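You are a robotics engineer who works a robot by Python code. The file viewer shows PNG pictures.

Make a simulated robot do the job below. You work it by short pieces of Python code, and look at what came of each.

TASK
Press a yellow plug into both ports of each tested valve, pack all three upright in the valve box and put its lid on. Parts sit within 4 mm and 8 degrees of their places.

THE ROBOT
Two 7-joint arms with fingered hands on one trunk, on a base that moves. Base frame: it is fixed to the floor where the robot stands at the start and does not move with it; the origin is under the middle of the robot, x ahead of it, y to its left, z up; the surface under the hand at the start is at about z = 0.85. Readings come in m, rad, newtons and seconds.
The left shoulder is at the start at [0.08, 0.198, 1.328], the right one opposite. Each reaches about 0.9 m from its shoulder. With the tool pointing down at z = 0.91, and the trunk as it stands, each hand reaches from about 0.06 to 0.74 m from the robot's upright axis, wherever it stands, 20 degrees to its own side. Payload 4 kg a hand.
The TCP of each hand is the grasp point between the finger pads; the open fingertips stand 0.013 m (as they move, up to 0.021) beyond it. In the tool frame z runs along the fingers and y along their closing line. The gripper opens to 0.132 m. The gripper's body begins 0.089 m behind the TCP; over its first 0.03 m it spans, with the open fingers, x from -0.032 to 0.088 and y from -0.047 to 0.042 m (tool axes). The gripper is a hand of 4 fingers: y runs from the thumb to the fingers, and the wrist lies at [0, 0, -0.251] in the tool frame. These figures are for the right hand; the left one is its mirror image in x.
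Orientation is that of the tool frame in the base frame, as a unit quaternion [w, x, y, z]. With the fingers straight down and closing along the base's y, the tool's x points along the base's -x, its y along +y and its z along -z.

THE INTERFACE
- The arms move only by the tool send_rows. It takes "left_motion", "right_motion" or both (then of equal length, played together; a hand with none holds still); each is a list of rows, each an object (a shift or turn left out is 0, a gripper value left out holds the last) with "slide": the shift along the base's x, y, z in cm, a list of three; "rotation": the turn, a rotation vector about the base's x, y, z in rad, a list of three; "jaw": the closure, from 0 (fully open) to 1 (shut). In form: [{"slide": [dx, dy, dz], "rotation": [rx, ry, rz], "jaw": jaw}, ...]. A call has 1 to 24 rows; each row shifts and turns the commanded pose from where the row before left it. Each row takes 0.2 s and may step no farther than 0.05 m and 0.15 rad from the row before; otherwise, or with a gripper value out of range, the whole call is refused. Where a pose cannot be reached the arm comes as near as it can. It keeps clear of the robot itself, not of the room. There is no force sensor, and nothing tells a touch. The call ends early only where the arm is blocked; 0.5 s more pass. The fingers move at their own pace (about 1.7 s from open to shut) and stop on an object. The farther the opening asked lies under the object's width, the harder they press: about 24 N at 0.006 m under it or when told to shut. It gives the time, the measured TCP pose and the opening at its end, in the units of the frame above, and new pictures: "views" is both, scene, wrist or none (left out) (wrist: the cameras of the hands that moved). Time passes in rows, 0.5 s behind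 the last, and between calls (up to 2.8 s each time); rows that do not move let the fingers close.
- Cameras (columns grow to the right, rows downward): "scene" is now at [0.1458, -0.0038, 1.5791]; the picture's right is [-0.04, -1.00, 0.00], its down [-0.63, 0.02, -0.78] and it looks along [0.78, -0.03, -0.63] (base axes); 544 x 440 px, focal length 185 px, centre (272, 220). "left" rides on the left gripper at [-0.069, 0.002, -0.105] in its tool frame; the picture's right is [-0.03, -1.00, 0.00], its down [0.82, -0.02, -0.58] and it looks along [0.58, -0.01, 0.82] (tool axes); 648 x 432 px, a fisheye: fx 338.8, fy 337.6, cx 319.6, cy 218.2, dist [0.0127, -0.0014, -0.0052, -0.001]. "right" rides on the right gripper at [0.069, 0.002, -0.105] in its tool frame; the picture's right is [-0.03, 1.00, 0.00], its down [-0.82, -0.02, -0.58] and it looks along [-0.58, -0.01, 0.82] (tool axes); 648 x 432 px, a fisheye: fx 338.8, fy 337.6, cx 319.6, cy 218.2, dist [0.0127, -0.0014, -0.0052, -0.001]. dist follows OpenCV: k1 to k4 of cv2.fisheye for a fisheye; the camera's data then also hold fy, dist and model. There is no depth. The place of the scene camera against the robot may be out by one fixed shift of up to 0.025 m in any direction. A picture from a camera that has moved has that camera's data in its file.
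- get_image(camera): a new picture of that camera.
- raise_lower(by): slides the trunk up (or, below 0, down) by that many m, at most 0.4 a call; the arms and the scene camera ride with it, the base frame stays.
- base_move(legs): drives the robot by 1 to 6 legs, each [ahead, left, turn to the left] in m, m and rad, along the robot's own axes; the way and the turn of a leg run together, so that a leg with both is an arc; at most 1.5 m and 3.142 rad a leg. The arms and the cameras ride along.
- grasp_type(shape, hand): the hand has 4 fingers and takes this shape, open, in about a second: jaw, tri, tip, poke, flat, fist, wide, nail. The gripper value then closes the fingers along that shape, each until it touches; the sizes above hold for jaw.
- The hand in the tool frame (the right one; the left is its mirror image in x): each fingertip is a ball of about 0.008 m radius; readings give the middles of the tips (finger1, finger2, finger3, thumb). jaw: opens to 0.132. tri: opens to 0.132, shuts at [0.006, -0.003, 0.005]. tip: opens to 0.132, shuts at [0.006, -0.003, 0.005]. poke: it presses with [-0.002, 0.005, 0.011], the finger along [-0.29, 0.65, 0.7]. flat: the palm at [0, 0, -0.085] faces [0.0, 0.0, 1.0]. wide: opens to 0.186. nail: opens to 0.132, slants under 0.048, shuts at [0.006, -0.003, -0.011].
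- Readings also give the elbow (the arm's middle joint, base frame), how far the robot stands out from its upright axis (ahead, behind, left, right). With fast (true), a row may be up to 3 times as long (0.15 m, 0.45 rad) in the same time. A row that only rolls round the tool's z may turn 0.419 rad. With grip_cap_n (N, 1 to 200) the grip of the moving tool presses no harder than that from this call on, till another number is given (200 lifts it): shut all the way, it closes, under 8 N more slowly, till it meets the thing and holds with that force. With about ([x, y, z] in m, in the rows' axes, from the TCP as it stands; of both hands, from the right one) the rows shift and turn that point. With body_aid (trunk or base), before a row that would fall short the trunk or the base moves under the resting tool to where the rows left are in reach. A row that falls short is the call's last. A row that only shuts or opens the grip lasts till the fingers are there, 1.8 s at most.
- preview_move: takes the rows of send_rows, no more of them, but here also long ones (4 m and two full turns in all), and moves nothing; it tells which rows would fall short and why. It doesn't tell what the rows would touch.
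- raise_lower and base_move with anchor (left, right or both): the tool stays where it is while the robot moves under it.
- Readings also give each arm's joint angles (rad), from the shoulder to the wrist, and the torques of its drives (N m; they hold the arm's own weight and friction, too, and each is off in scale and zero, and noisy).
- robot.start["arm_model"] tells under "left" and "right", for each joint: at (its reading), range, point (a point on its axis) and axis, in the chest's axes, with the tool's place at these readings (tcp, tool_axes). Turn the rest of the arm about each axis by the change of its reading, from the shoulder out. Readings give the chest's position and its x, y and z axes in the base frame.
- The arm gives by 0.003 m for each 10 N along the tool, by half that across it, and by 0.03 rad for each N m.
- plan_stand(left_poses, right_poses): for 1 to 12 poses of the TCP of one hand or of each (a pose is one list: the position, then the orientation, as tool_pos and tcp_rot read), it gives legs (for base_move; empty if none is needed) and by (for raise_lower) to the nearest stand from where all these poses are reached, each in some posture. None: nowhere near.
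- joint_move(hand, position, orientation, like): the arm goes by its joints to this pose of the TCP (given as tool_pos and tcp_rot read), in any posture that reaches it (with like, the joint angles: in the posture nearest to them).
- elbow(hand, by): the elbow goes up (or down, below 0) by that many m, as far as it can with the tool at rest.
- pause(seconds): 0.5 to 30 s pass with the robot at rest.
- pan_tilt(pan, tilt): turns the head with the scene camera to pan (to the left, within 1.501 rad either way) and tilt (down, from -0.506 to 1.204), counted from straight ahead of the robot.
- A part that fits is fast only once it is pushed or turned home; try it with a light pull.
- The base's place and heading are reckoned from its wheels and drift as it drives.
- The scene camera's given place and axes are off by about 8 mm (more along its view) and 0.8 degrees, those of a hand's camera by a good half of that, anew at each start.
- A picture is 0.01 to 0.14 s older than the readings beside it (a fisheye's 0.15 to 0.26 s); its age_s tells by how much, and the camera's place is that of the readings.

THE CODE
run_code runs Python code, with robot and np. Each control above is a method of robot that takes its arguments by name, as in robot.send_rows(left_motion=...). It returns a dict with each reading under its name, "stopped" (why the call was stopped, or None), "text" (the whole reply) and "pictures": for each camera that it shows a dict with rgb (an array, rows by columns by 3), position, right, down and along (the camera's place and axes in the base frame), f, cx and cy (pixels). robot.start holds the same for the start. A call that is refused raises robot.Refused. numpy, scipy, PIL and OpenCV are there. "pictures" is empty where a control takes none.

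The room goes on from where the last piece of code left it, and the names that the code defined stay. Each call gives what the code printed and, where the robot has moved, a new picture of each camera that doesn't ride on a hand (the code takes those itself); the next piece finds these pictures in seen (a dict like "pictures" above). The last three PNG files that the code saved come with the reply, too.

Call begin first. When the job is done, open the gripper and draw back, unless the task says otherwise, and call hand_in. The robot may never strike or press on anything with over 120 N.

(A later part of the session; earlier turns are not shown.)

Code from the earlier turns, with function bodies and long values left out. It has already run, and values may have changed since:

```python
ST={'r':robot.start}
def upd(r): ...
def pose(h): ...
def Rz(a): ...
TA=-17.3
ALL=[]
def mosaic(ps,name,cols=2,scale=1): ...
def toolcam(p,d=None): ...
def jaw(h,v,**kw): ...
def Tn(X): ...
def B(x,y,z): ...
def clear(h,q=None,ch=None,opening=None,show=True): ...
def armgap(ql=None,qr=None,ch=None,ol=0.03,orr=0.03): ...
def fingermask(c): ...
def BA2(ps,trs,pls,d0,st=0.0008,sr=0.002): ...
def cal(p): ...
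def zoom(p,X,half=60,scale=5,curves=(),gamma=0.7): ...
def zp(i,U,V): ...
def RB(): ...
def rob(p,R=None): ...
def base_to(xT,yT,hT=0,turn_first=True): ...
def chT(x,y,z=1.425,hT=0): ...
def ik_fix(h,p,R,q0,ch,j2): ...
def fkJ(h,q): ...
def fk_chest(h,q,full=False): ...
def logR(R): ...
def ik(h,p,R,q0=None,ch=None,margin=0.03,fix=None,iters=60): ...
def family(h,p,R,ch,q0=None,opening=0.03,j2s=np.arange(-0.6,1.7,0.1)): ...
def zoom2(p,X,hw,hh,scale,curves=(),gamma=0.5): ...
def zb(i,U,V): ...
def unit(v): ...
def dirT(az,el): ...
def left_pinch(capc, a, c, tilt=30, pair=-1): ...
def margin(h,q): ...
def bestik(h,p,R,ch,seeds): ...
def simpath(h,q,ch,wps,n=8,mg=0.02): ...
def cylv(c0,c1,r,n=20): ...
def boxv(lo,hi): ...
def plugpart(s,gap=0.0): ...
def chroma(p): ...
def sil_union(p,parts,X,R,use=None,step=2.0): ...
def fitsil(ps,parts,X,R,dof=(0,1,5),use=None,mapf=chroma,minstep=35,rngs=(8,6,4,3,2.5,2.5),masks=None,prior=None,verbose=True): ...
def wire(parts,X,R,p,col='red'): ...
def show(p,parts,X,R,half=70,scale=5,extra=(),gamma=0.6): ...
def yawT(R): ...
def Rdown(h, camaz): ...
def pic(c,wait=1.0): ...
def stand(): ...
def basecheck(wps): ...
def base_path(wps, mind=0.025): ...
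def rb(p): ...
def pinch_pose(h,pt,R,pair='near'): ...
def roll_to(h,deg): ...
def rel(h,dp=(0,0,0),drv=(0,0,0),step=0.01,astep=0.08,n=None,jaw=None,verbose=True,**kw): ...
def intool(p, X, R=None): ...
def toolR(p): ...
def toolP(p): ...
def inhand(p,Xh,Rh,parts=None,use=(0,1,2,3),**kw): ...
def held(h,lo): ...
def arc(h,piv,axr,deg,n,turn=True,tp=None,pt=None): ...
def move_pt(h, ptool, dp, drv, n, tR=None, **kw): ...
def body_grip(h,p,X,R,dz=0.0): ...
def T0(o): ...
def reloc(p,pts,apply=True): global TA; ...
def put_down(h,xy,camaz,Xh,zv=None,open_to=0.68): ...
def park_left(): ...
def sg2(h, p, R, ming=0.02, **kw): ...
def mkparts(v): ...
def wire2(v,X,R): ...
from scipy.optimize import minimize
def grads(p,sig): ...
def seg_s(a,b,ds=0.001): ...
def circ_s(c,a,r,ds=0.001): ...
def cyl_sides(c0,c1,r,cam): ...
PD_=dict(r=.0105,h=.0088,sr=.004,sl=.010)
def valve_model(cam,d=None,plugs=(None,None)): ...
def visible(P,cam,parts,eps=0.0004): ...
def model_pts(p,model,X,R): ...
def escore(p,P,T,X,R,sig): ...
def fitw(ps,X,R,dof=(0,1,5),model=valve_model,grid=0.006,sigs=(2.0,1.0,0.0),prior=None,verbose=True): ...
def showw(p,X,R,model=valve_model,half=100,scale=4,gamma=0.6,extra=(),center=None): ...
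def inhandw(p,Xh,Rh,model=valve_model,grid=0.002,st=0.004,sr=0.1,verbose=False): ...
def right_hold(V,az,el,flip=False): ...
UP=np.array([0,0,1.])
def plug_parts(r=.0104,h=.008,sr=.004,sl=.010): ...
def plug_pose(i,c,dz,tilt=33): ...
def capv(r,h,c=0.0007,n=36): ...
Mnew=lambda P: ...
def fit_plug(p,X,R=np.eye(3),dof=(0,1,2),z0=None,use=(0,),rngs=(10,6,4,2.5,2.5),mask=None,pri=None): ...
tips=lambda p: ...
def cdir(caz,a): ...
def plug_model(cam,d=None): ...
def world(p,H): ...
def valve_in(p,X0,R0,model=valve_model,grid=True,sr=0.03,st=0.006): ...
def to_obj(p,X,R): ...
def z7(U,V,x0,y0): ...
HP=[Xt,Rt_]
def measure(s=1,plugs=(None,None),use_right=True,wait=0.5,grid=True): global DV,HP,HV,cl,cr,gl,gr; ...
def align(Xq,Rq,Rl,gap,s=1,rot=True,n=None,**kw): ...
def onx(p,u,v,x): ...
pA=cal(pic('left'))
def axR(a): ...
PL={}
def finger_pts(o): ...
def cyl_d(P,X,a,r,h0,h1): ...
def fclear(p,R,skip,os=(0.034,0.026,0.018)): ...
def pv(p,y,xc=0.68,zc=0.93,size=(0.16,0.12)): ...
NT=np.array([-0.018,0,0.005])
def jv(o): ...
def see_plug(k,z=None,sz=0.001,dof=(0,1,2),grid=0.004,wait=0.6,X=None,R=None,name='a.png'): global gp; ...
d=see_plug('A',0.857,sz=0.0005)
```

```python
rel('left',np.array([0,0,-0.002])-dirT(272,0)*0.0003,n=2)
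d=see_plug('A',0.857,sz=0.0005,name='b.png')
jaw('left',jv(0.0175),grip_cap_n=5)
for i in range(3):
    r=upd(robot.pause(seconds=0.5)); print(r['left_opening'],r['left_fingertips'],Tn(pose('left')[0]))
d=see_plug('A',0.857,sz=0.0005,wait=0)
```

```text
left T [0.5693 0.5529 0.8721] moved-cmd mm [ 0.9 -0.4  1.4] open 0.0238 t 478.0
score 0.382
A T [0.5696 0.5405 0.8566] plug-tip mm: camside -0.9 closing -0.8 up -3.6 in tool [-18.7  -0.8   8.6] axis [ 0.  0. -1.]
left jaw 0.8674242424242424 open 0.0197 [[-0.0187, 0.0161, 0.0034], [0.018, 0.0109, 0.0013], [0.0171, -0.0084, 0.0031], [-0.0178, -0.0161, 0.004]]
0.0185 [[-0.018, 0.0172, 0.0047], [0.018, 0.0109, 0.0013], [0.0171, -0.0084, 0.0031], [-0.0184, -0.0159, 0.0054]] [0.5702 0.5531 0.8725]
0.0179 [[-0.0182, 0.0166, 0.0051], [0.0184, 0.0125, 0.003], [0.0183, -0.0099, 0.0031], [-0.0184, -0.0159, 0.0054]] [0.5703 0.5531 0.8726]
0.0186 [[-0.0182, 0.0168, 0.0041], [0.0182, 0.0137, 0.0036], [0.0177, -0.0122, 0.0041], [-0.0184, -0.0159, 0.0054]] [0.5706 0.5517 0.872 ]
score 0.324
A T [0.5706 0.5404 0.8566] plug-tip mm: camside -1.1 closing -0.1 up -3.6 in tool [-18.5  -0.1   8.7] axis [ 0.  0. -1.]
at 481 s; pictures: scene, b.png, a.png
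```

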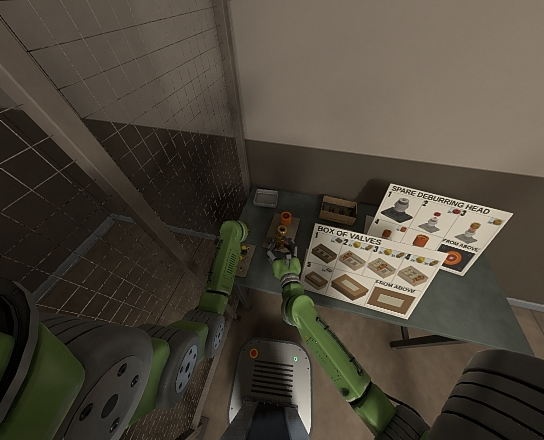

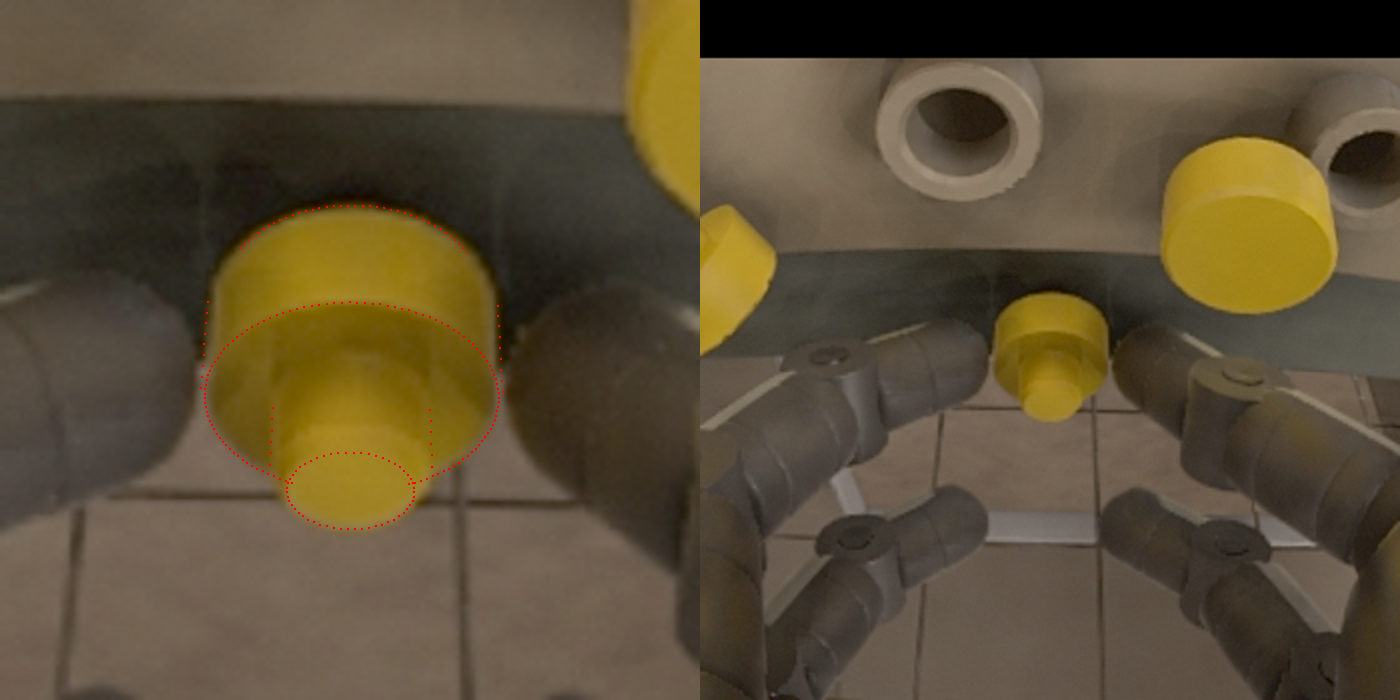

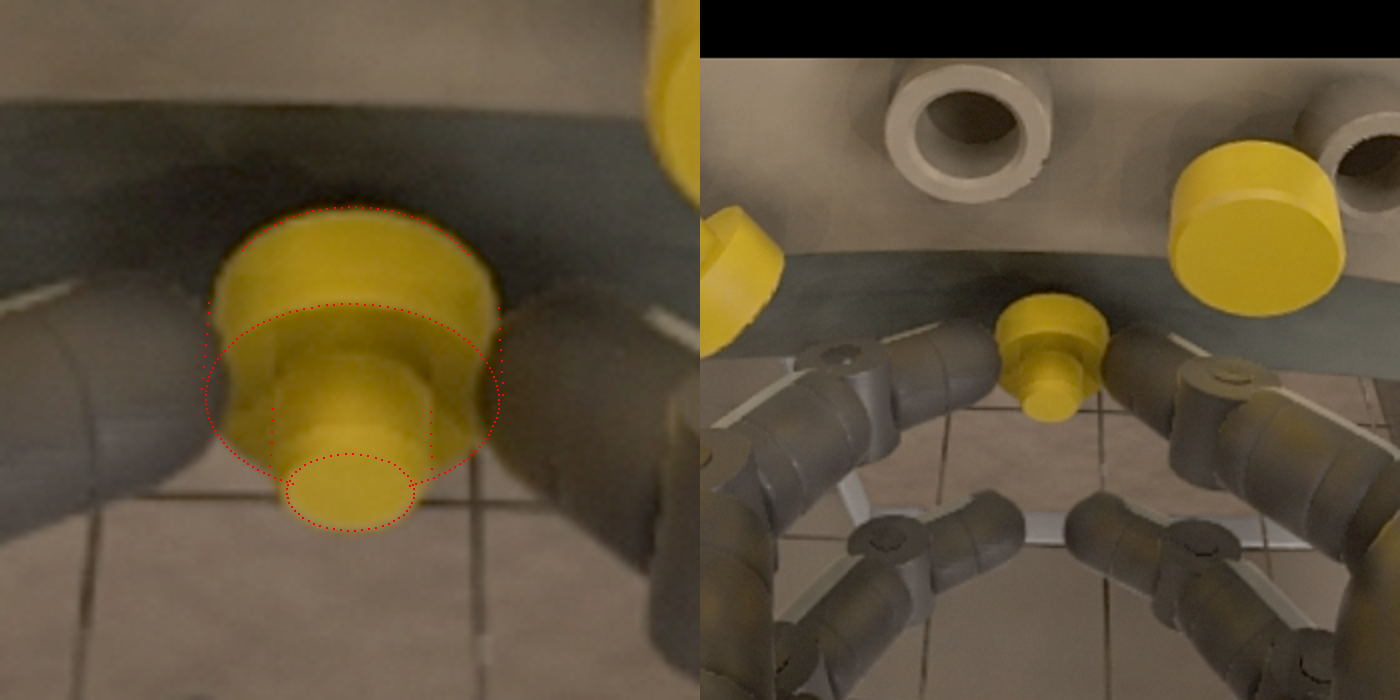

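```python
def plug_in_hand(wait=0.5,name='a.png',sr=0.1,st=0.003):
    global HP,gp
    gp=cal(pic('left',wait)); X0,R0=world(gp,HP)
    X,R=fitw([gp],X0,R0,dof=range(6),model=plug_model,grid=0,sigs=(1.0,0.0,0.0),prior=lambda X,R:0.004*(np.sum(((X-X0)/st)**2)+np.sum((logR(R@R0.T)/sr)**2)))
    HP=list(intool(gp,X,R)); print('in hand',(HP[0]*1000).round(1),HP[1][:,2].round(3),'world axis',(Rz(-TA)@R[:,2]).round(3),'T',Tn(X),'tips',[gp['r']['left_fingertips'][i] for i in (0,3)],'open',gp['r']['left_opening'])
    im=[showw(gp,X,R,plug_model,70,5),showw(gp,X,R,None,175,2)]; mosaic(im,name); return X,R
HP=list(intool(gp,*PL['A']))
rel('left',[0,0,0.004],n=2)
rel('left',dirT(270,0)*0.010,n=3)
X,R=plug_in_hand()
```

```text
left T [0.5707 0.5523 0.8729] moved-cmd mm [ 0.3  0.5 -3.1] open 0.0174 t 481.7
left T [0.5683 0.544  0.8745] moved-cmd mm [-1.8  2.3  1.6] open 0.0168 t 482.7
score 0.344
in hand [-18.    0.2  12.1] [-0.441 -0.019  0.897] world axis [-0.019 -0.022 -1.   ] T [0.5703 0.5323 0.8536] tips [[-0.0184, 0.0177, 0.0062], [-0.0193, -0.0163, 0.005]] open 0.0169
at 483 s; pictures: scene, a.png
```

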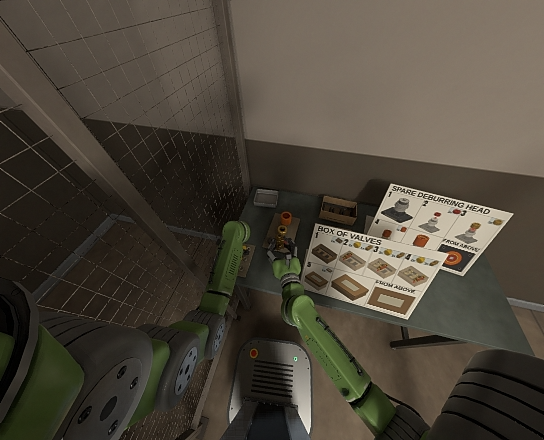

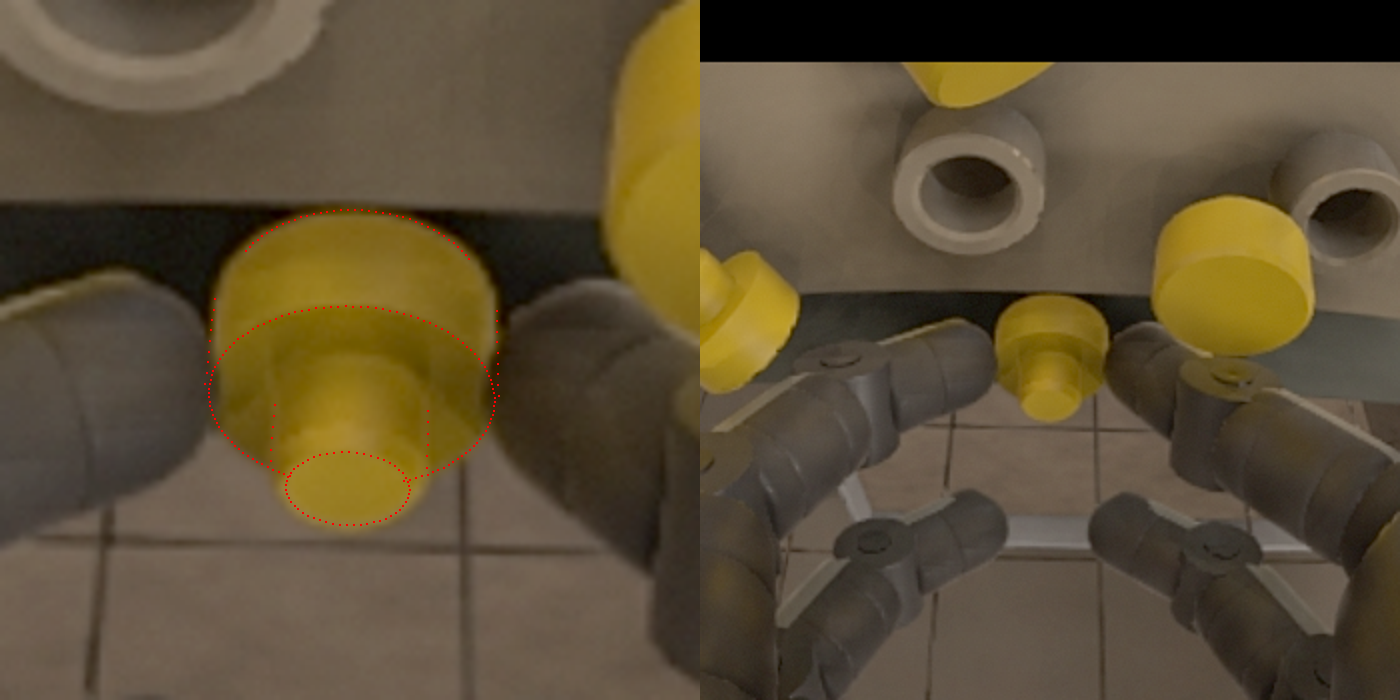

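```python
ql=np.array(ST['r']['left_joint angles']); qr=np.array(ST['r']['right_joint angles'])
for S in [(0.565,0.38),(0.575,0.385),(0.555,0.37)]:
    for c in (160,180,200):
        p,R=left_pinch(B(*S,0.860),UP,dirT(c,0),25); q,e=ik('left',p,R,ql,margin=0.05)
        print(S,c,q.round(2),round(e,4),armgap(ql=q),{k:v for k,v in clear('left',q,opening=0.034,show=False).items() if v[0]<0.04},fclear(p,R,'A'))
    for az in (15,25,35):
        p,R=right_hold(B(*S,0.899),az,0); q,e=ik('right',p,R,qr,margin=0.05)
        print('  right',az,q.round(2),round(e,4),{k:v for k,v in clear('right',q,opening=0.025,show=False).items() if v[0]<0.04})
```

```text
(0.565, 0.38) 160 [-0.14  0.04 -0.39  2.09  2.81  1.59  0.74] 0.0056 (0.033, 'wrist2', 'finger') {} {'board': np.float64(0.3), 'table': np.float64(0.5), 'ring': np.float64(7.6), 'p3': np.float64(21.6)}
(0.565, 0.38) 180 [-0.24 -0.19  0.04  1.87  2.66  1.52  1.22] 0.0 (0.023, 'wrist2', 'finger') {} {'board': np.float64(-0.3), 'table': np.float64(0.5), 'ring': np.float64(13.6), 'p3': np.float64(27.0)}
(0.565, 0.38) 200 [-0.34 -0.16  0.04  1.84  2.44  1.6   1.65] 0.0 (0.008, 'wrist2', 'finger') {} {'table': np.float64(0.5), 'board': np.float64(1.0), 'ring': np.float64(10.0), 'p3': np.float64(21.4)}
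  right 15 [-1.18  0.12 -0.01  0.87  0.89  1.37  0.26] 0.0 {'table': (0.004, 'palm')}
  right 25 [-1.1   0.01 -0.04  1.04  0.8   1.1   0.41] 0.0 {'table': (0.002, 'palm')}
  right 35 [-0.96 -0.04 -0.11  1.17  0.59  0.84  0.69] 0.0 {'head': (0.038, 'finger'), 'table': (0.001, 'palm')}
(0.575, 0.385) 160 [-0.13  0.08 -0.4   2.05  2.81  1.59  0.73] 0.0038 (0.035, 'wrist2', 'finger') {} {'board': np.float64(-2.9), 'table': np.float64(0.5), 'ring': np.float64(1.5), 'p3': np.float64(14.9)}
(0.575, 0.385) 180 [-0.22 -0.17  0.04  1.84  2.66  1.52  1.2 ] 0.0 (0.024, 'wrist2', 'finger') {} {'board': np.float64(-3.9), 'table': np.float64(0.5), 'ring': np.float64(6.4), 'p3': np.float64(19.1)}
(0.575, 0.385) 200 [-0.32 -0.13  0.04  1.82  2.45  1.6   1.63] 0.0 (0.007, 'wrist2', 'finger') {} {'board': np.float64(-2.9), 'table': np.float64(0.5), 'ring': np.float64(9.1), 'p3': np.float64(16.7)}
  right 15 [-1.16  0.16 -0.03  0.84  0.88  1.35  0.28] 0.0 {'table': (0.002, 'palm')}
  right 25 [-1.07  0.04 -0.05  1.02  0.79  1.08  0.44] 0.0 {'table': (0.001, 'palm')}
  right 35 [-0.93 -0.01 -0.12  1.15  0.56  0.82  0.72] 0.0 {'table': (0.001, 'palm')}
(0.555, 0.37) 160 [-0.17 -0.08 -0.21  2.02  2.81  1.57  0.78] 0.0015 (0.029, 'wrist2', 'finger') {} {'table': np.float64(0.5), 'board': np.float64(6.7), 'ring': np.float64(20.2), 'p3': np.float64(34.1)}
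(0.555, 0.37) 180 [-0.28 -0.22  0.04  1.89  2.64  1.52  1.26] 0.0 (0.018, 'wrist2', 'finger') {'head': (0.039, 'finger')} {'table': np.float64(0.5), 'board': np.float64(6.1), 'ring': np.float64(15.5), 'p3': np.float64(35.3)}
(0.555, 0.37) 200 [-0.38 -0.18  0.04  1.86  2.42  1.62  1.68] 0.0 (0.005, 'wrist2', 'finger') {} {'table': np.float64(0.5), 'board': np.float64(8.4), 'ring': np.float64(17.2), 'p3': np.float64(32.4)}
  right 15 [-1.21  0.07  0.    0.92  0.9   1.39  0.23] 0.0 {'table': (0.008, 'palm')}
  right 25 [-1.12 -0.03 -0.03  1.08  0.82  1.12  0.39] 0.0 {'table': (0.005, 'palm')}
  right 35 [-0.98 -0.08 -0.1   1.21  0.6   0.85  0.67] 0.0 {'head': (0.035, 'finger'), 'table': (0.002, 'palm')}
at 483 s; pictures: none, as the robot has not moved
```

```python
r=sg2('right',*right_hold(B(0.60,0.275,1.03),25,-12),step=0.01); held('right',0.02)
rel('left',[0,0,0.035],step=0.007)
X,R=plug_in_hand(name='b.png')
S0=(0.56,0.372)
p,R=left_pinch(B(0.565,0.47,0.897),UP,dirT(185,0),25)
r=sg2('left',p,R,step=0.01,astep=0.1,mind=0.003,ming=0.012)
X,R=plug_in_hand()
```

```text
right at [0.652  0.0857 1.0319] err mm [0.8652 0.1869 1.3026] ang 0.39 open 0.0252 t 484.1
right {'sheet1': (0.034, 'finger'), 'head': (0.065, 'finger')}
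left T [0.57   0.5443 0.9092] moved-cmd mm [ 1.8 -0.2 -0.2] open 0.017 t 485.6
score 0.352
in hand [-17.4   0.2  13.4] [-0.434 -0.014  0.901] world axis [-0.014 -0.016 -1.   ] T [0.5699 0.5337 0.8879] tips [[-0.0184, 0.0177, 0.0062], [-0.0193, -0.0163, 0.005]] open 0.017
left at [0.692  0.2793 0.9081] err mm [-0.3221  1.1464 -1.0387] ang 0.46 open 0.017 t 489.6
left {'fence': (0.05, 'wrist')}
score 0.334
in hand [-17.9   0.2  12.5] [-0.441 -0.017  0.897] world axis [-0.024  0.011 -1.   ] T [0.5688 0.4723 0.889 ] tips [[-0.0184, 0.0177, 0.0062], [-0.0193, -0.0163, 0.005]] open 0.017
at 490 s; pictures: scene, b.png, a.png
```

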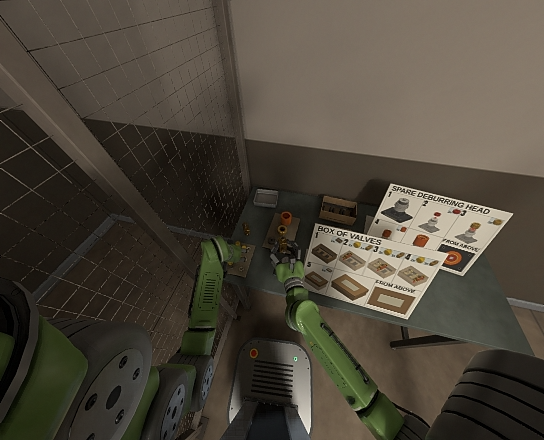

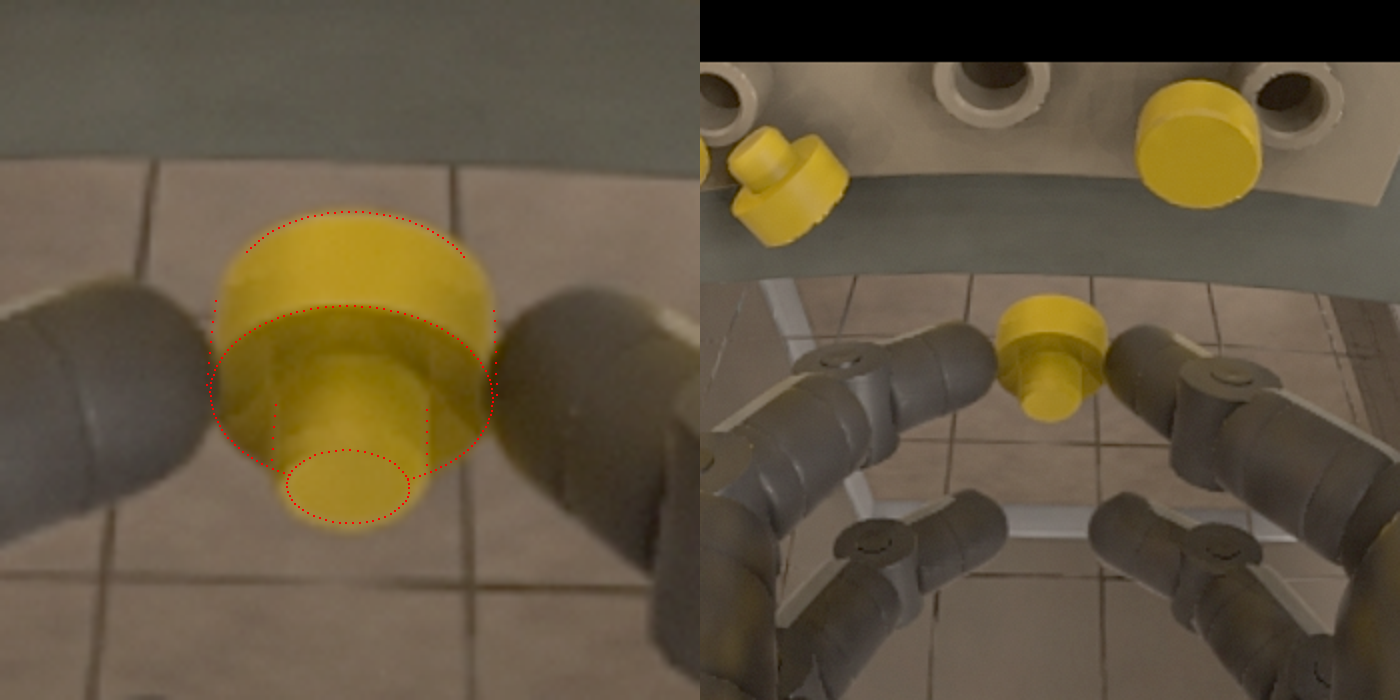

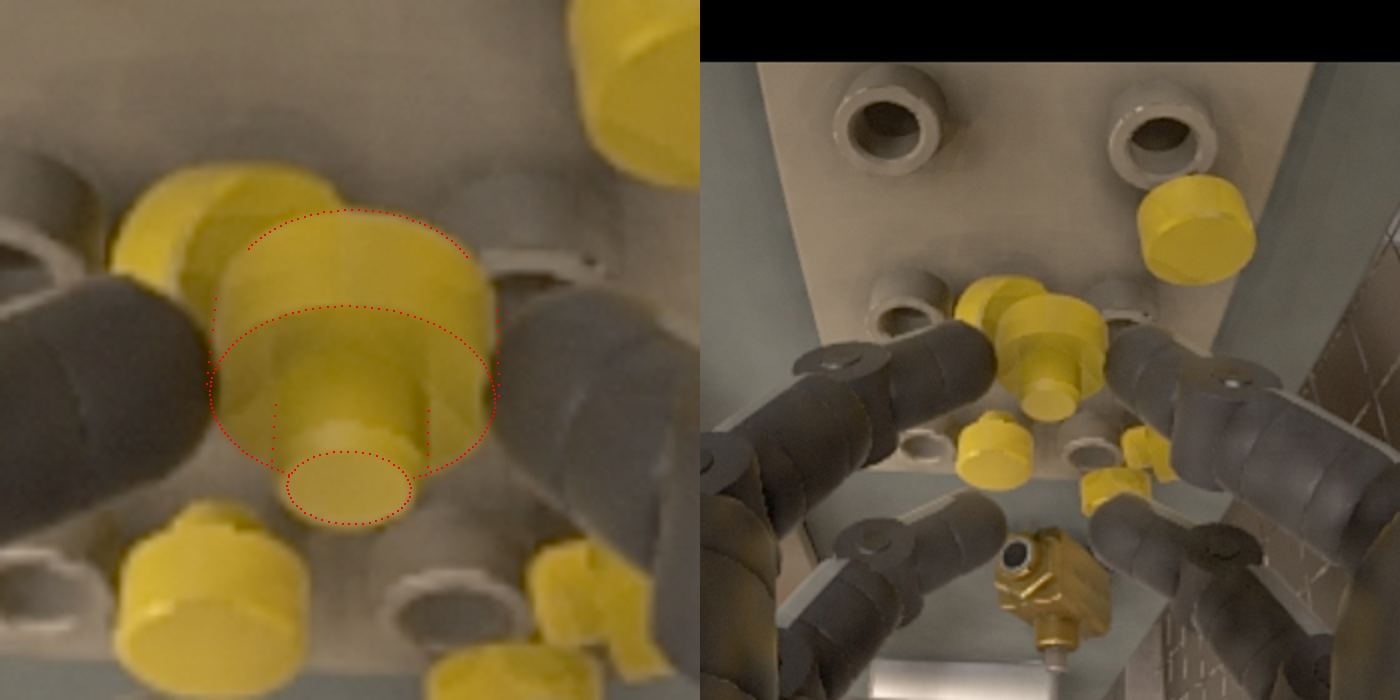

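```python
gA=ALL[-2]
p,R=left_pinch(B(*S0,0.897),UP,dirT(180,0),25)
r=sg2('left',p,R,step=0.012,astep=0.1,mind=0.003,ming=0.012)
if r is not None:
    p,R=left_pinch(B(*S0,0.8650),UP,dirT(180,0),25)
    r=sg2('left',p,R,step=0.007,mind=0.003,ming=0.012)
    X,R=plug_in_hand()
    print('tip z',(pose('left')[0]+pose('left')[1]@NT)[2])
```

```text
left at [0.6572 0.1821 0.9088] err mm [-0.6598 -2.8606 -0.3387] ang 0.38 open 0.017 t 492.5
left {'head': (0.044, 'finger')}
left at [0.658  0.1875 0.8771] err mm [ 0.1402  2.5394 -0.0387] ang 0.29 open 0.017 t 493.8
left {'head': (0.046, 'finger'), 'table': (0.074, 'cam')}
score 0.416
in hand [-18.1   0.3  11.8] [-0.437 -0.015  0.899] world axis [-0.01   0.014 -1.   ] T [0.5624 0.3737 0.8587] tips [[-0.0184, 0.0177, 0.0062], [-0.0193, -0.0163, 0.005]] open 0.017
tip z 0.865099003843517
at 494 s; pictures: scene, a.png
```

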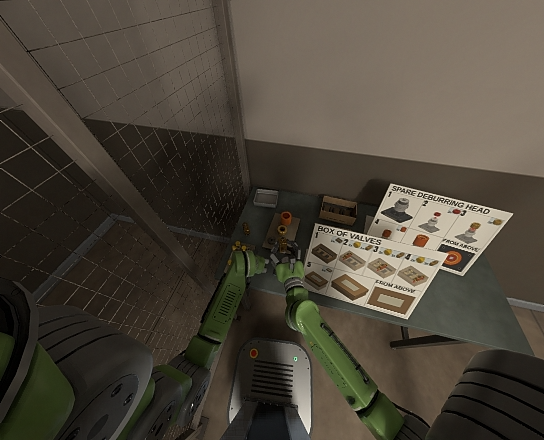

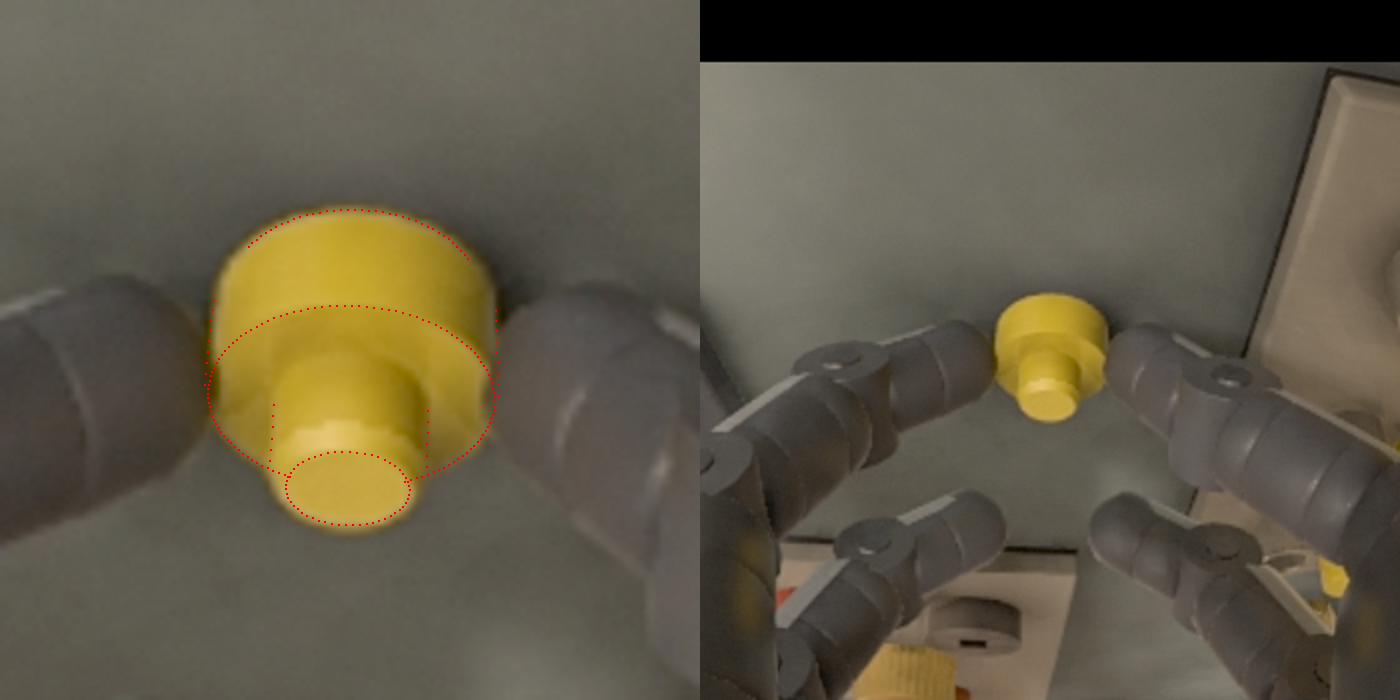

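```python
gA2=gp
rel('left',[0,0,-0.0052],n=3)
X,R=plug_in_hand(name='b.png'); gA3=gp
jaw('left',jv(0.034)); upd(robot.pause(seconds=0.5))
rel('left',[0,0,0.035],step=0.007)
PL['A']=(np.r_[X[:2],0.857],axR(-UP))
d=see_plug('A',0.857,sz=0.0005)
```

```text
left T [0.5746 0.3727 0.873 ] moved-cmd mm [ 0.6 -2.   0.9] open 0.017 t 495.2
score 0.395
in hand [-17.9   0.3  11.6] [-0.417  0.001  0.909] world axis [ 0.002 -0.006 -1.   ] T [0.5622 0.374  0.8541] tips [[-0.0184, 0.0177, 0.0062], [-0.0193, -0.0163, 0.005]] open 0.017
left jaw 0.7424242424242424 open 0.0369 [[-0.0181, 0.027, 0.0049], [0.0178, 0.0251, 0.0054], [0.0185, -0.0257, 0.0045], [-0.0188, -0.0258, 0.0051]]
left T [0.5751 0.3745 0.9079] moved-cmd mm [1.1 1.5 0.2] open 0.0363 t 499.2
score 0.48
A T [0.5613 0.3733 0.8569] plug-tip mm: camside -1.4 closing 0.3 up -38.8 in tool [-33.    0.3  40.8] axis [ 0.  0. -1.]
at 500 s; pictures: scene, b.png, a.png
```

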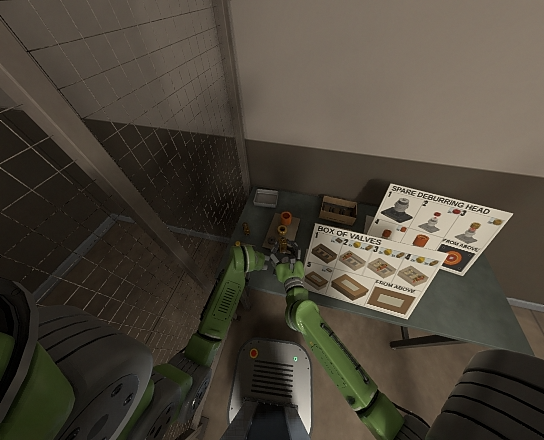

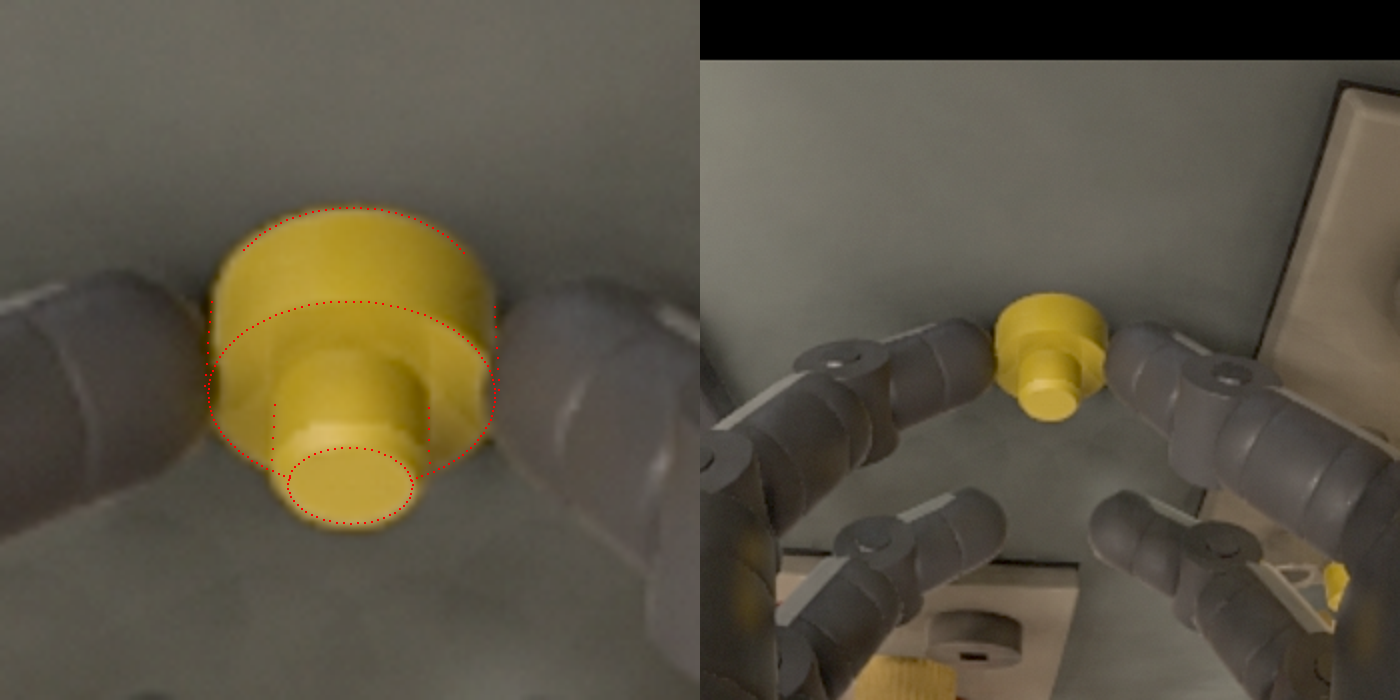

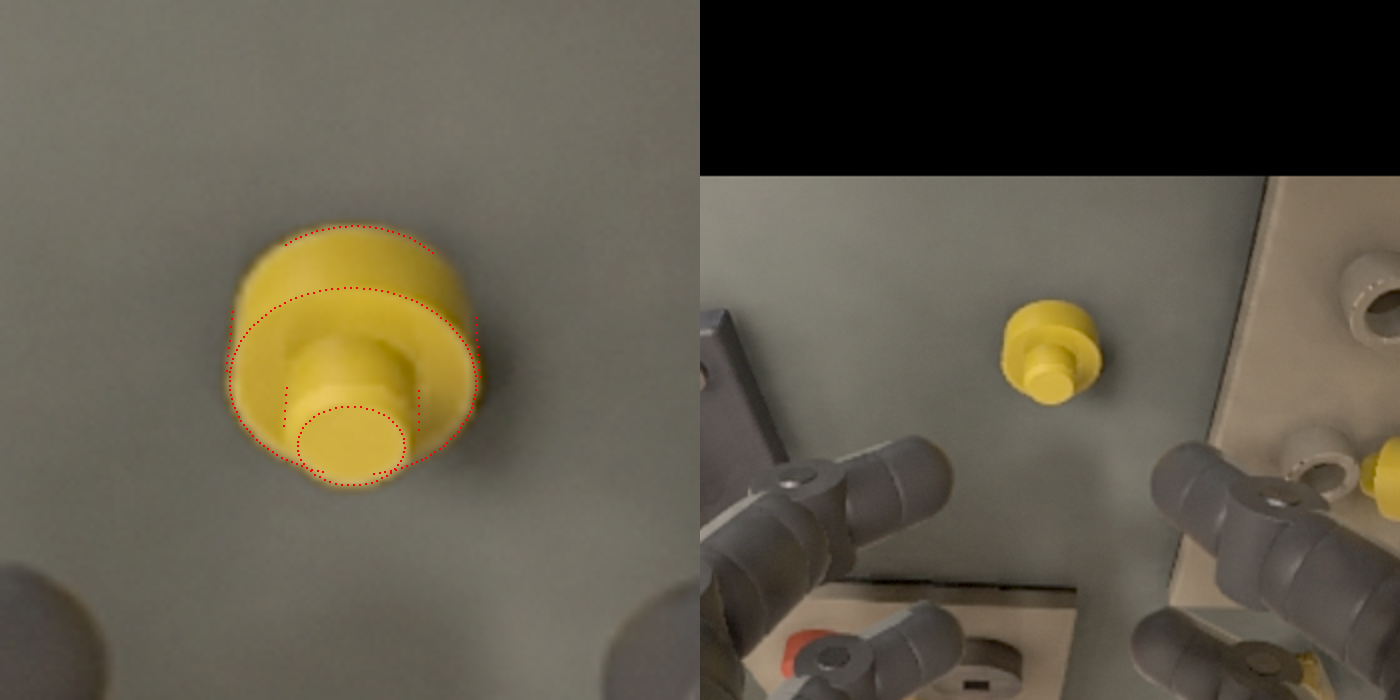

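```python
def plug_model(cam,d=None):
    d=d or PD_; r,h,sr,sl=d['r'],d['h'],d['sr'],d['sl']; c=d.get('c',0.001); tr=d.get('tr',sr-0.0012); cl_=d.get('cl',0.0022)
    E=[circ_s((0,0,h/2),(0,0,1),r-c,0.0005),circ_s((0,0,-h/2),(0,0,1),r,0.0005),circ_s((0,0,-h/2-sl),(0,0,1),tr,0.0005)]
    for q in cyl_sides((0,0,h/2-c),(0,0,-h/2),r,cam)+cyl_sides((0,0,-h/2),(0,0,-h/2-sl+cl_),sr,cam): E+=[q,q,q]
    return np.vstack([e[0] for e in E]),np.vstack([e[1] for e in E]),[capv(r,h,c),cylv((0,0,0),(0,0,-h/2-sl),tr-0.0002,16)]
def fitdims(obs,d0,keys):
    def f(x):
        d=dict(d0); 
        for k,v in zip(keys,x): d[k]=d0[k]+v*0.001
        m=lambda cam:plug_model(cam,d); s=0
        for i,(p,X,R) in enumerate(obs):
            Xi=X+(p['right']*x[len(keys)+2*i]+p['down']*x[len(keys)+2*i+1])*0.001
            s+=escore(p,*model_pts(p,m,Xi,R),Xi,R,0.0)
        return -s/len(obs)
    n=len(keys)+2*len(obs); s=minimize(f,np.zeros(n),method='Powell',options=dict(xtol=0.02,ftol=1e-4,maxfev=1500),bounds=[(-1,1)]*n)
    d=dict(d0)
    for k,v in zip(keys,s.x): d[k]=round(d0[k]+v*0.001,5)
    print(-s.fun,d,s.x[len(keys):].round(2)); return d
H0=[np.array([-0.0193,0.00035,0.0084]),HP[1]]
obs=[(gA3,*world(gA3,H0)),(gA2,*world(gA2,[H0[0],axR([-0.437,-0.015,0.899])])),(gp,PL['A'][0],PL['A'][1])]
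d0=dict(r=0.0103,h=0.0101,sr=0.0054,sl=0.0076,tr=0.0043,c=0.001)
d1=fitdims(obs,d0,['r','h','sr','sl','tr'])
m=lambda cam:plug_model(cam,d1)
mosaic([showw(p,X,R,m,45,5) for p,X,R in obs]+[showw(p,*PL[k],m,45,5) for p,k in ((pA,'S'),(pA,'3'),(pA,'1'))],'a.png',3)
```

```text
0.44120224237576583 {'r': np.float64(0.01011), 'h': np.float64(0.01035), 'sr': np.float64(0.00532), 'sl': np.float64(0.00778), 'tr': np.float64(0.00446), 'c': 0.001} [ 0.01 -0.22  0.09 -0.52  0.04 -0.26]
at 500 s; pictures: a.png
```

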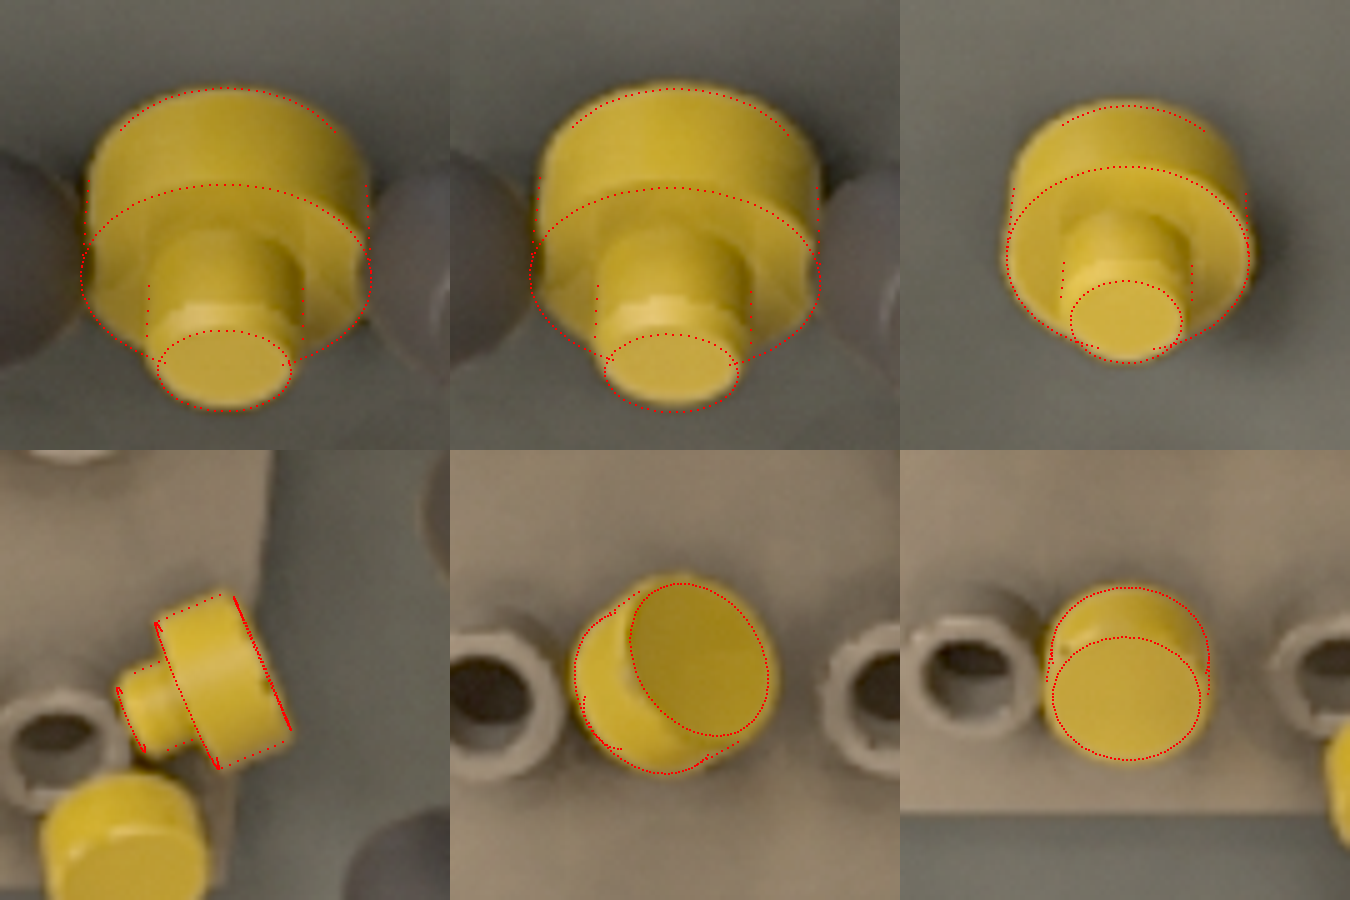

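```python
PD_=dict(r=0.0102,h=0.0103,sr=0.00535,sl=0.0078,tr=0.00445,c=0.001); TIP=PD_['h']/2+PD_['sl']
XA=PL['A'][0]; ql=np.array(ST['r']['left_joint angles']); qr=np.array(ST['r']['right_joint angles'])
pr,Rr=right_hold(np.r_[XA[:2],0.905],25,0); qR,e=ik('right',pr,Rr,qr,margin=0.05)
tcl=toolcam(gp); res=[]
for c in (100,115,130,145,160):
  for tilt in (0,10,20,30):
    for back in (0.05,0.065,0.08):
      for z in (0.90,0.92,0.94):
        p,R=left_pinch(np.r_[XA[:2],z]+dirT(c,0)*back,UP,dirT(c,0),tilt); q,e=ik('left',p,R,ql,margin=0.05,iters=25)
        if e>3e-4: continue
        g=armgap(ql=q,qr=qR,ol=0.06,orr=0.025)[0]; f=clear('left',q,opening=0.06,show=False)['fence'][0]
        P,r=finger_pts(0.06); P=P@R.T+p; dv=(cyl_d(P,XA,UP,0.02,0,0.12)-r).min(); fc=min(v for k,v in fclear(p,R,'A',os=(0.06,)).items())
        cam=p+R@tcl['position']; v=XA+[0,0,0.015]-cam
        if g>0.012 and f>0.015 and dv>0.008 and fc>10: res.append((round(np.linalg.norm(v),3),c,tilt,back,z,g,f,round(dv,3),fc,round(np.degrees(np.arcsin(-unit(v)[2])))))
for r in sorted(res)[:25]: print(r)
```

```text
at 500 s; pictures: none, as the robot has not moved
```

```python
for c in (60,90,115,140):
  for tilt in (0,15):
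    for back in (0.04,0.06,0.08):
      for z in (0.93,0.96):
        p,R=left_pinch(np.r_[XA[:2],z]+dirT(c,0)*back,UP,dirT(c,0),tilt); q,e=ik('left',p,R,ql,margin=0.05,iters=40)
        g=armgap(ql=q,qr=qR,ol=0.06,orr=0.025); f=clear('left',q,opening=0.06,show=False)['fence'][0]
        P,r=finger_pts(0.06); P=P@R.T+p; dv=(cyl_d(P,XA,UP,0.02,0,0.12)-r).min()
        cam=p+R@tcl['position']; v=XA+[0,0,0.015]-cam
        print(round(np.linalg.norm(v),3),c,tilt,back,z,'e',round(e,4),g,f,round(dv,3),round(np.degrees(np.arcsin(-unit(v)[2]))),q[4].round(2))
```

```text
0.189 60 0 0.04 0.93 e 0.0 (-0.01, 'finger', 'finger') 0.113 0.011 62 2.18
0.216 60 0 0.04 0.96 e 0.0 (0.017, 'finger', 'finger') 0.113 0.011 66 2.07
0.2 60 0 0.06 0.93 e 0.0 (0.001, 'finger', 'finger') 0.096 0.017 57 2.19
0.225 60 0 0.06 0.96 e 0.0 (0.022, 'finger', 'finger') 0.096 0.017 61 2.08
0.211 60 0 0.08 0.93 e 0.0 (0.017, 'finger', 'finger') 0.078 0.031 52 2.21
0.236 60 0 0.08 0.96 e 0.0 (0.032, 'finger', 'finger') 0.078 0.031 57 2.1
0.19 60 15 0.04 0.93 e 0.0 (-0.003, 'finger', 'finger') 0.08 0.011 52 2.24
0.215 60 15 0.04 0.96 e 0.0 (0.027, 'finger', 'finger') 0.08 0.011 57 2.13
0.203 60 15 0.06 0.93 e 0.0 (0.006, 'finger', 'finger') 0.062 0.018 48 2.24
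0.226 60 15 0.06 0.96 e 0.0 (0.031, 'finger', 'finger') 0.062 0.018 53 2.12
0.217 60 15 0.08 0.93 e 0.0 (0.021, 'finger', 'finger') 0.045 0.032 44 2.25
0.238 60 15 0.08 0.96 e 0.0 (0.04, 'finger', 'finger') 0.045 0.032 49 2.12
0.189 90 0 0.04 0.93 e 0.0 (-0.002, 'finger', 'finger') 0.101 0.011 62 2.17
0.216 90 0 0.04 0.96 e 0.0 (0.021, 'finger', 'finger') 0.101 0.011 66 2.04
0.2 90 0 0.06 0.93 e 0.0 (-0.011, 'finger', 'finger') 0.081 0.017 57 2.17
0.225 90 0 0.06 0.96 e 0.0 (0.017, 'finger', 'finger') 0.081 0.017 61 2.04
0.211 90 0 0.08 0.93 e 0.0 (0.005, 'finger', 'finger') 0.061 0.031 52 2.17
0.236 90 0 0.08 0.96 e 0.0 (0.024, 'finger', 'finger') 0.061 0.031 57 2.05
0.19 90 15 0.04 0.93 e 0.0 (0.001, 'finger', 'finger') 0.068 0.011 52 2.41
0.215 90 15 0.04 0.96 e 0.0 (0.022, 'finger', 'finger') 0.068 0.011 57 2.28
0.203 90 15 0.06 0.93 e 0.0 (-0.003, 'finger', 'finger') 0.048 0.018 48 2.39
0.226 90 15 0.06 0.96 e 0.0 (0.027, 'finger', 'finger') 0.048 0.018 53 2.26
0.217 90 15 0.08 0.93 e 0.0 (0.01, 'finger', 'finger') 0.028 0.032 44 2.38
0.238 90 15 0.08 0.96 e 0.0 (0.032, 'finger', 'finger') 0.028 0.032 49 2.24
0.189 115 0 0.04 0.93 e 0.0 (-0.011, 'finger', 'finger') 0.109 0.011 62 2.15
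0.216 115 0 0.04 0.96 e 0.0 (0.016, 'finger', 'finger') 0.109 0.011 66 2.02
0.2 115 0 0.06 0.93 e 0.0 (-0.003, 'finger', 'finger') 0.091 0.017 57 2.14
0.225 115 0 0.06 0.96 e 0.0 (0.019, 'finger', 'finger') 0.091 0.017 61 2.01
0.211 115 0 0.08 0.93 e 0.0 (-0.012, 'finger', 'finger') 0.073 0.031 52 2.14
0.236 115 0 0.08 0.96 e 0.0 (0.016, 'finger', 'finger') 0.073 0.031 57 2.01
0.19 115 15 0.04 0.93 e 0.0 (-0.011, 'finger', 'finger') 0.076 0.011 52 2.52
0.215 115 15 0.04 0.96 e 0.0 (0.016, 'finger', 'finger') 0.076 0.011 57 2.41
0.203 115 15 0.06 0.93 e 0.0 (-0.003, 'finger', 'finger') 0.058 0.018 48 2.5
0.226 115 15 0.06 0.96 e 0.0 (0.019, 'finger', 'finger') 0.058 0.018 53 2.39
0.217 115 15 0.08 0.93 e 0.0 (-0.004, 'finger', 'finger') 0.033 0.032 44 2.49
0.238 115 15 0.08 0.96 e 0.0 (0.025, 'finger', 'finger') 0.033 0.032 49 2.37
0.189 140 0 0.04 0.93 e 0.0 (0.003, 'finger', 'finger') 0.113 0.011 62 2.14
0.216 140 0 0.04 0.96 e 0.0 (0.022, 'finger', 'finger') 0.113 0.011 66 1.99
0.2 140 0 0.06 0.93 e 0.0 (-0.013, 'finger', 'finger') 0.105 0.017 57 2.13
0.225 140 0 0.06 0.96 e 0.0 (0.015, 'finger', 'finger') 0.105 0.017 61 1.98
0.211 140 0 0.08 0.93 e 0.0 (-0.003, 'finger', 'finger') 0.092 0.031 52 2.12
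0.236 140 0 0.08 0.96 e 0.0 (0.019, 'finger', 'finger') 0.092 0.031 57 1.97
0.19 140 15 0.04 0.93 e 0.0 (0.003, 'finger', 'finger') 0.084 0.011 52 2.54
0.215 140 15 0.04 0.96 e 0.0 (0.022, 'finger', 'finger') 0.084 0.011 57 2.45
0.203 140 15 0.06 0.93 e 0.0 (-0.013, 'finger', 'finger') 0.072 0.018 48 2.55
0.226 140 15 0.06 0.96 e 0.0 (0.015, 'finger', 'finger') 0.072 0.018 53 2.45
0.217 140 15 0.08 0.93 e 0.0 (-0.003, 'finger', 'finger') 0.059 0.032 44 2.55
0.238 140 15 0.08 0.96 e 0.0 (0.019, 'finger', 'finger') 0.059 0.032 49 2.45
at 500 s; pictures: none, as the robot has not moved
```

```python
for c in (30,45,60):
  for tilt in (25,35):
    for back in (0.06,0.075):
      for z in (0.905,0.925):
        p,R=left_pinch(np.r_[XA[:2],z]+dirT(c,0)*back,UP,dirT(c,0),tilt); q,e=ik('left',p,R,ql,margin=0.05,iters=60)
        g=armgap(ql=q,qr=qR,ol=0.06,orr=0.025); f={k:v[0] for k,v in clear('left',q,opening=0.06,show=False).items() if v[0]<0.04}
        P,r=finger_pts(0.06); P=P@R.T+p; dv=(cyl_d(P,XA,UP,0.02,0,0.12)-r).min()
        cam=p+R@tcl['position']; v=XA+[0,0,0.015]-cam
        print(round(np.linalg.norm(v),3),c,tilt,back,z,'e',round(e,4),g[0],f,round(dv,3),round(np.degrees(np.arcsin(-unit(v)[2]))),min(fclear(p,R,'A',os=(0.06,)).values()),q.round(2))
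```

```text
0.187 30 25 0.06 0.905 e 0.0 0.008 {} 0.019 36 27.9 [-0.06  0.4   0.3   0.92  2.2   2.69 -2.22]
0.2 30 25 0.06 0.925 e 0.0 0.013 {} 0.019 41 44.3 [-0.06  0.34  0.44  0.87  2.11  2.8  -2.31]
0.199 30 25 0.075 0.905 e 0.0 0.021 {} 0.029 34 27.1 [-0.05  0.48  0.24  0.87  2.25  2.62 -2.19]
0.211 30 25 0.075 0.925 e 0.0 0.025 {} 0.029 38 44.8 [-0.05  0.42  0.37  0.84  2.15  2.74 -2.28]
0.188 30 35 0.06 0.905 e 0.0 0.011 {} 0.021 30 27.9 [-0.03  0.66  0.12  0.67  2.27  2.67 -2.25]
0.199 30 35 0.06 0.925 e 0.0 0.018 {} 0.021 35 44.3 [-0.03  0.55  0.36  0.56  2.2   2.76 -2.32]
0.201 30 35 0.075 0.905 e 0.0 0.024 {} 0.032 28 27.1 [-0.02  0.79  0.    0.59  2.37  2.54 -2.17]
0.211 30 35 0.075 0.925 e 0.0 0.03 {} 0.032 33 44.8 [-0.02  0.7   0.15  0.61  2.23  2.72 -2.3 ]
0.187 45 25 0.06 0.905 e 0.0 0.006 {} 0.019 36 22.0 [ 0.01  0.32  0.29  1.05  2.28  2.69 -2.01]
0.2 45 25 0.06 0.925 e 0.0 0.011 {} 0.019 41 40.2 [ 0.01  0.27  0.43  1.01  2.18  2.81 -2.1 ]
0.199 45 25 0.075 0.905 e 0.0 0.017 {'fence': 0.039} 0.029 34 18.5 [ 0.03  0.38  0.25  1.01  2.31  2.65 -2.  ]
0.211 45 25 0.075 0.925 e 0.0 0.021 {'fence': 0.039} 0.029 38 37.8 [ 0.03  0.34  0.37  0.99  2.2   2.78 -2.1 ]
0.188 45 35 0.06 0.905 e 0.0 0.008 {'fence': 0.021} 0.021 30 22.0 [ 0.05  0.52  0.15  0.86  2.3   2.76 -2.11]
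0.199 45 35 0.06 0.925 e 0.0 0.016 {'fence': 0.021} 0.021 35 40.2 [ 0.05  0.4   0.46  0.68  2.28  2.79 -2.13]
0.201 45 35 0.075 0.905 e 0.0 0.02 {'fence': 0.01} 0.032 28 18.5 [ 0.07  0.61  0.08  0.81  2.35  2.68 -2.07]
0.211 45 35 0.075 0.925 e 0.0 0.026 {'fence': 0.01} 0.032 33 37.8 [ 0.07  0.51  0.3   0.73  2.26  2.8  -2.16]
0.187 60 25 0.06 0.905 e 0.0 0.003 {'fence': 0.025} 0.019 36 27.0 [ 0.07  0.24  0.26  1.22  2.37  2.67 -1.76]
0.2 60 25 0.06 0.925 e 0.0 0.008 {'fence': 0.025} 0.019 41 44.0 [ 0.07  0.2   0.37  1.19  2.26  2.8  -1.86]
0.199 60 25 0.075 0.905 e 0.0 0.015 {'fence': 0.012} 0.029 34 21.1 [ 0.09  0.28  0.25  1.17  2.38  2.65 -1.77]
0.211 60 25 0.075 0.925 e 0.0 0.019 {'fence': 0.012} 0.029 38 39.7 [ 0.09  0.24  0.36  1.16  2.27  2.78 -1.87]
0.188 60 35 0.06 0.905 e 0.0 0.006 {'fence': -0.01} 0.021 30 27.0 [ 0.13  0.4   0.13  1.09  2.38  2.78 -1.9 ]
0.199 60 35 0.06 0.925 e 0.0 0.014 {'fence': -0.01} 0.021 35 44.0 [ 0.13  0.25  0.49  0.88  2.37  2.79 -1.91]
0.201 60 35 0.075 0.905 e 0.0 0.018 {'fence': -0.023} 0.032 28 21.1 [ 0.15  0.45  0.1   1.04  2.4   2.74 -1.9 ]
0.211 60 35 0.075 0.925 e 0.0 0.024 {'fence': -0.023} 0.032 33 39.7 [ 0.15  0.32  0.43  0.86  2.37  2.78 -1.93]
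at 500 s; pictures: none, as the robot has not moved
```

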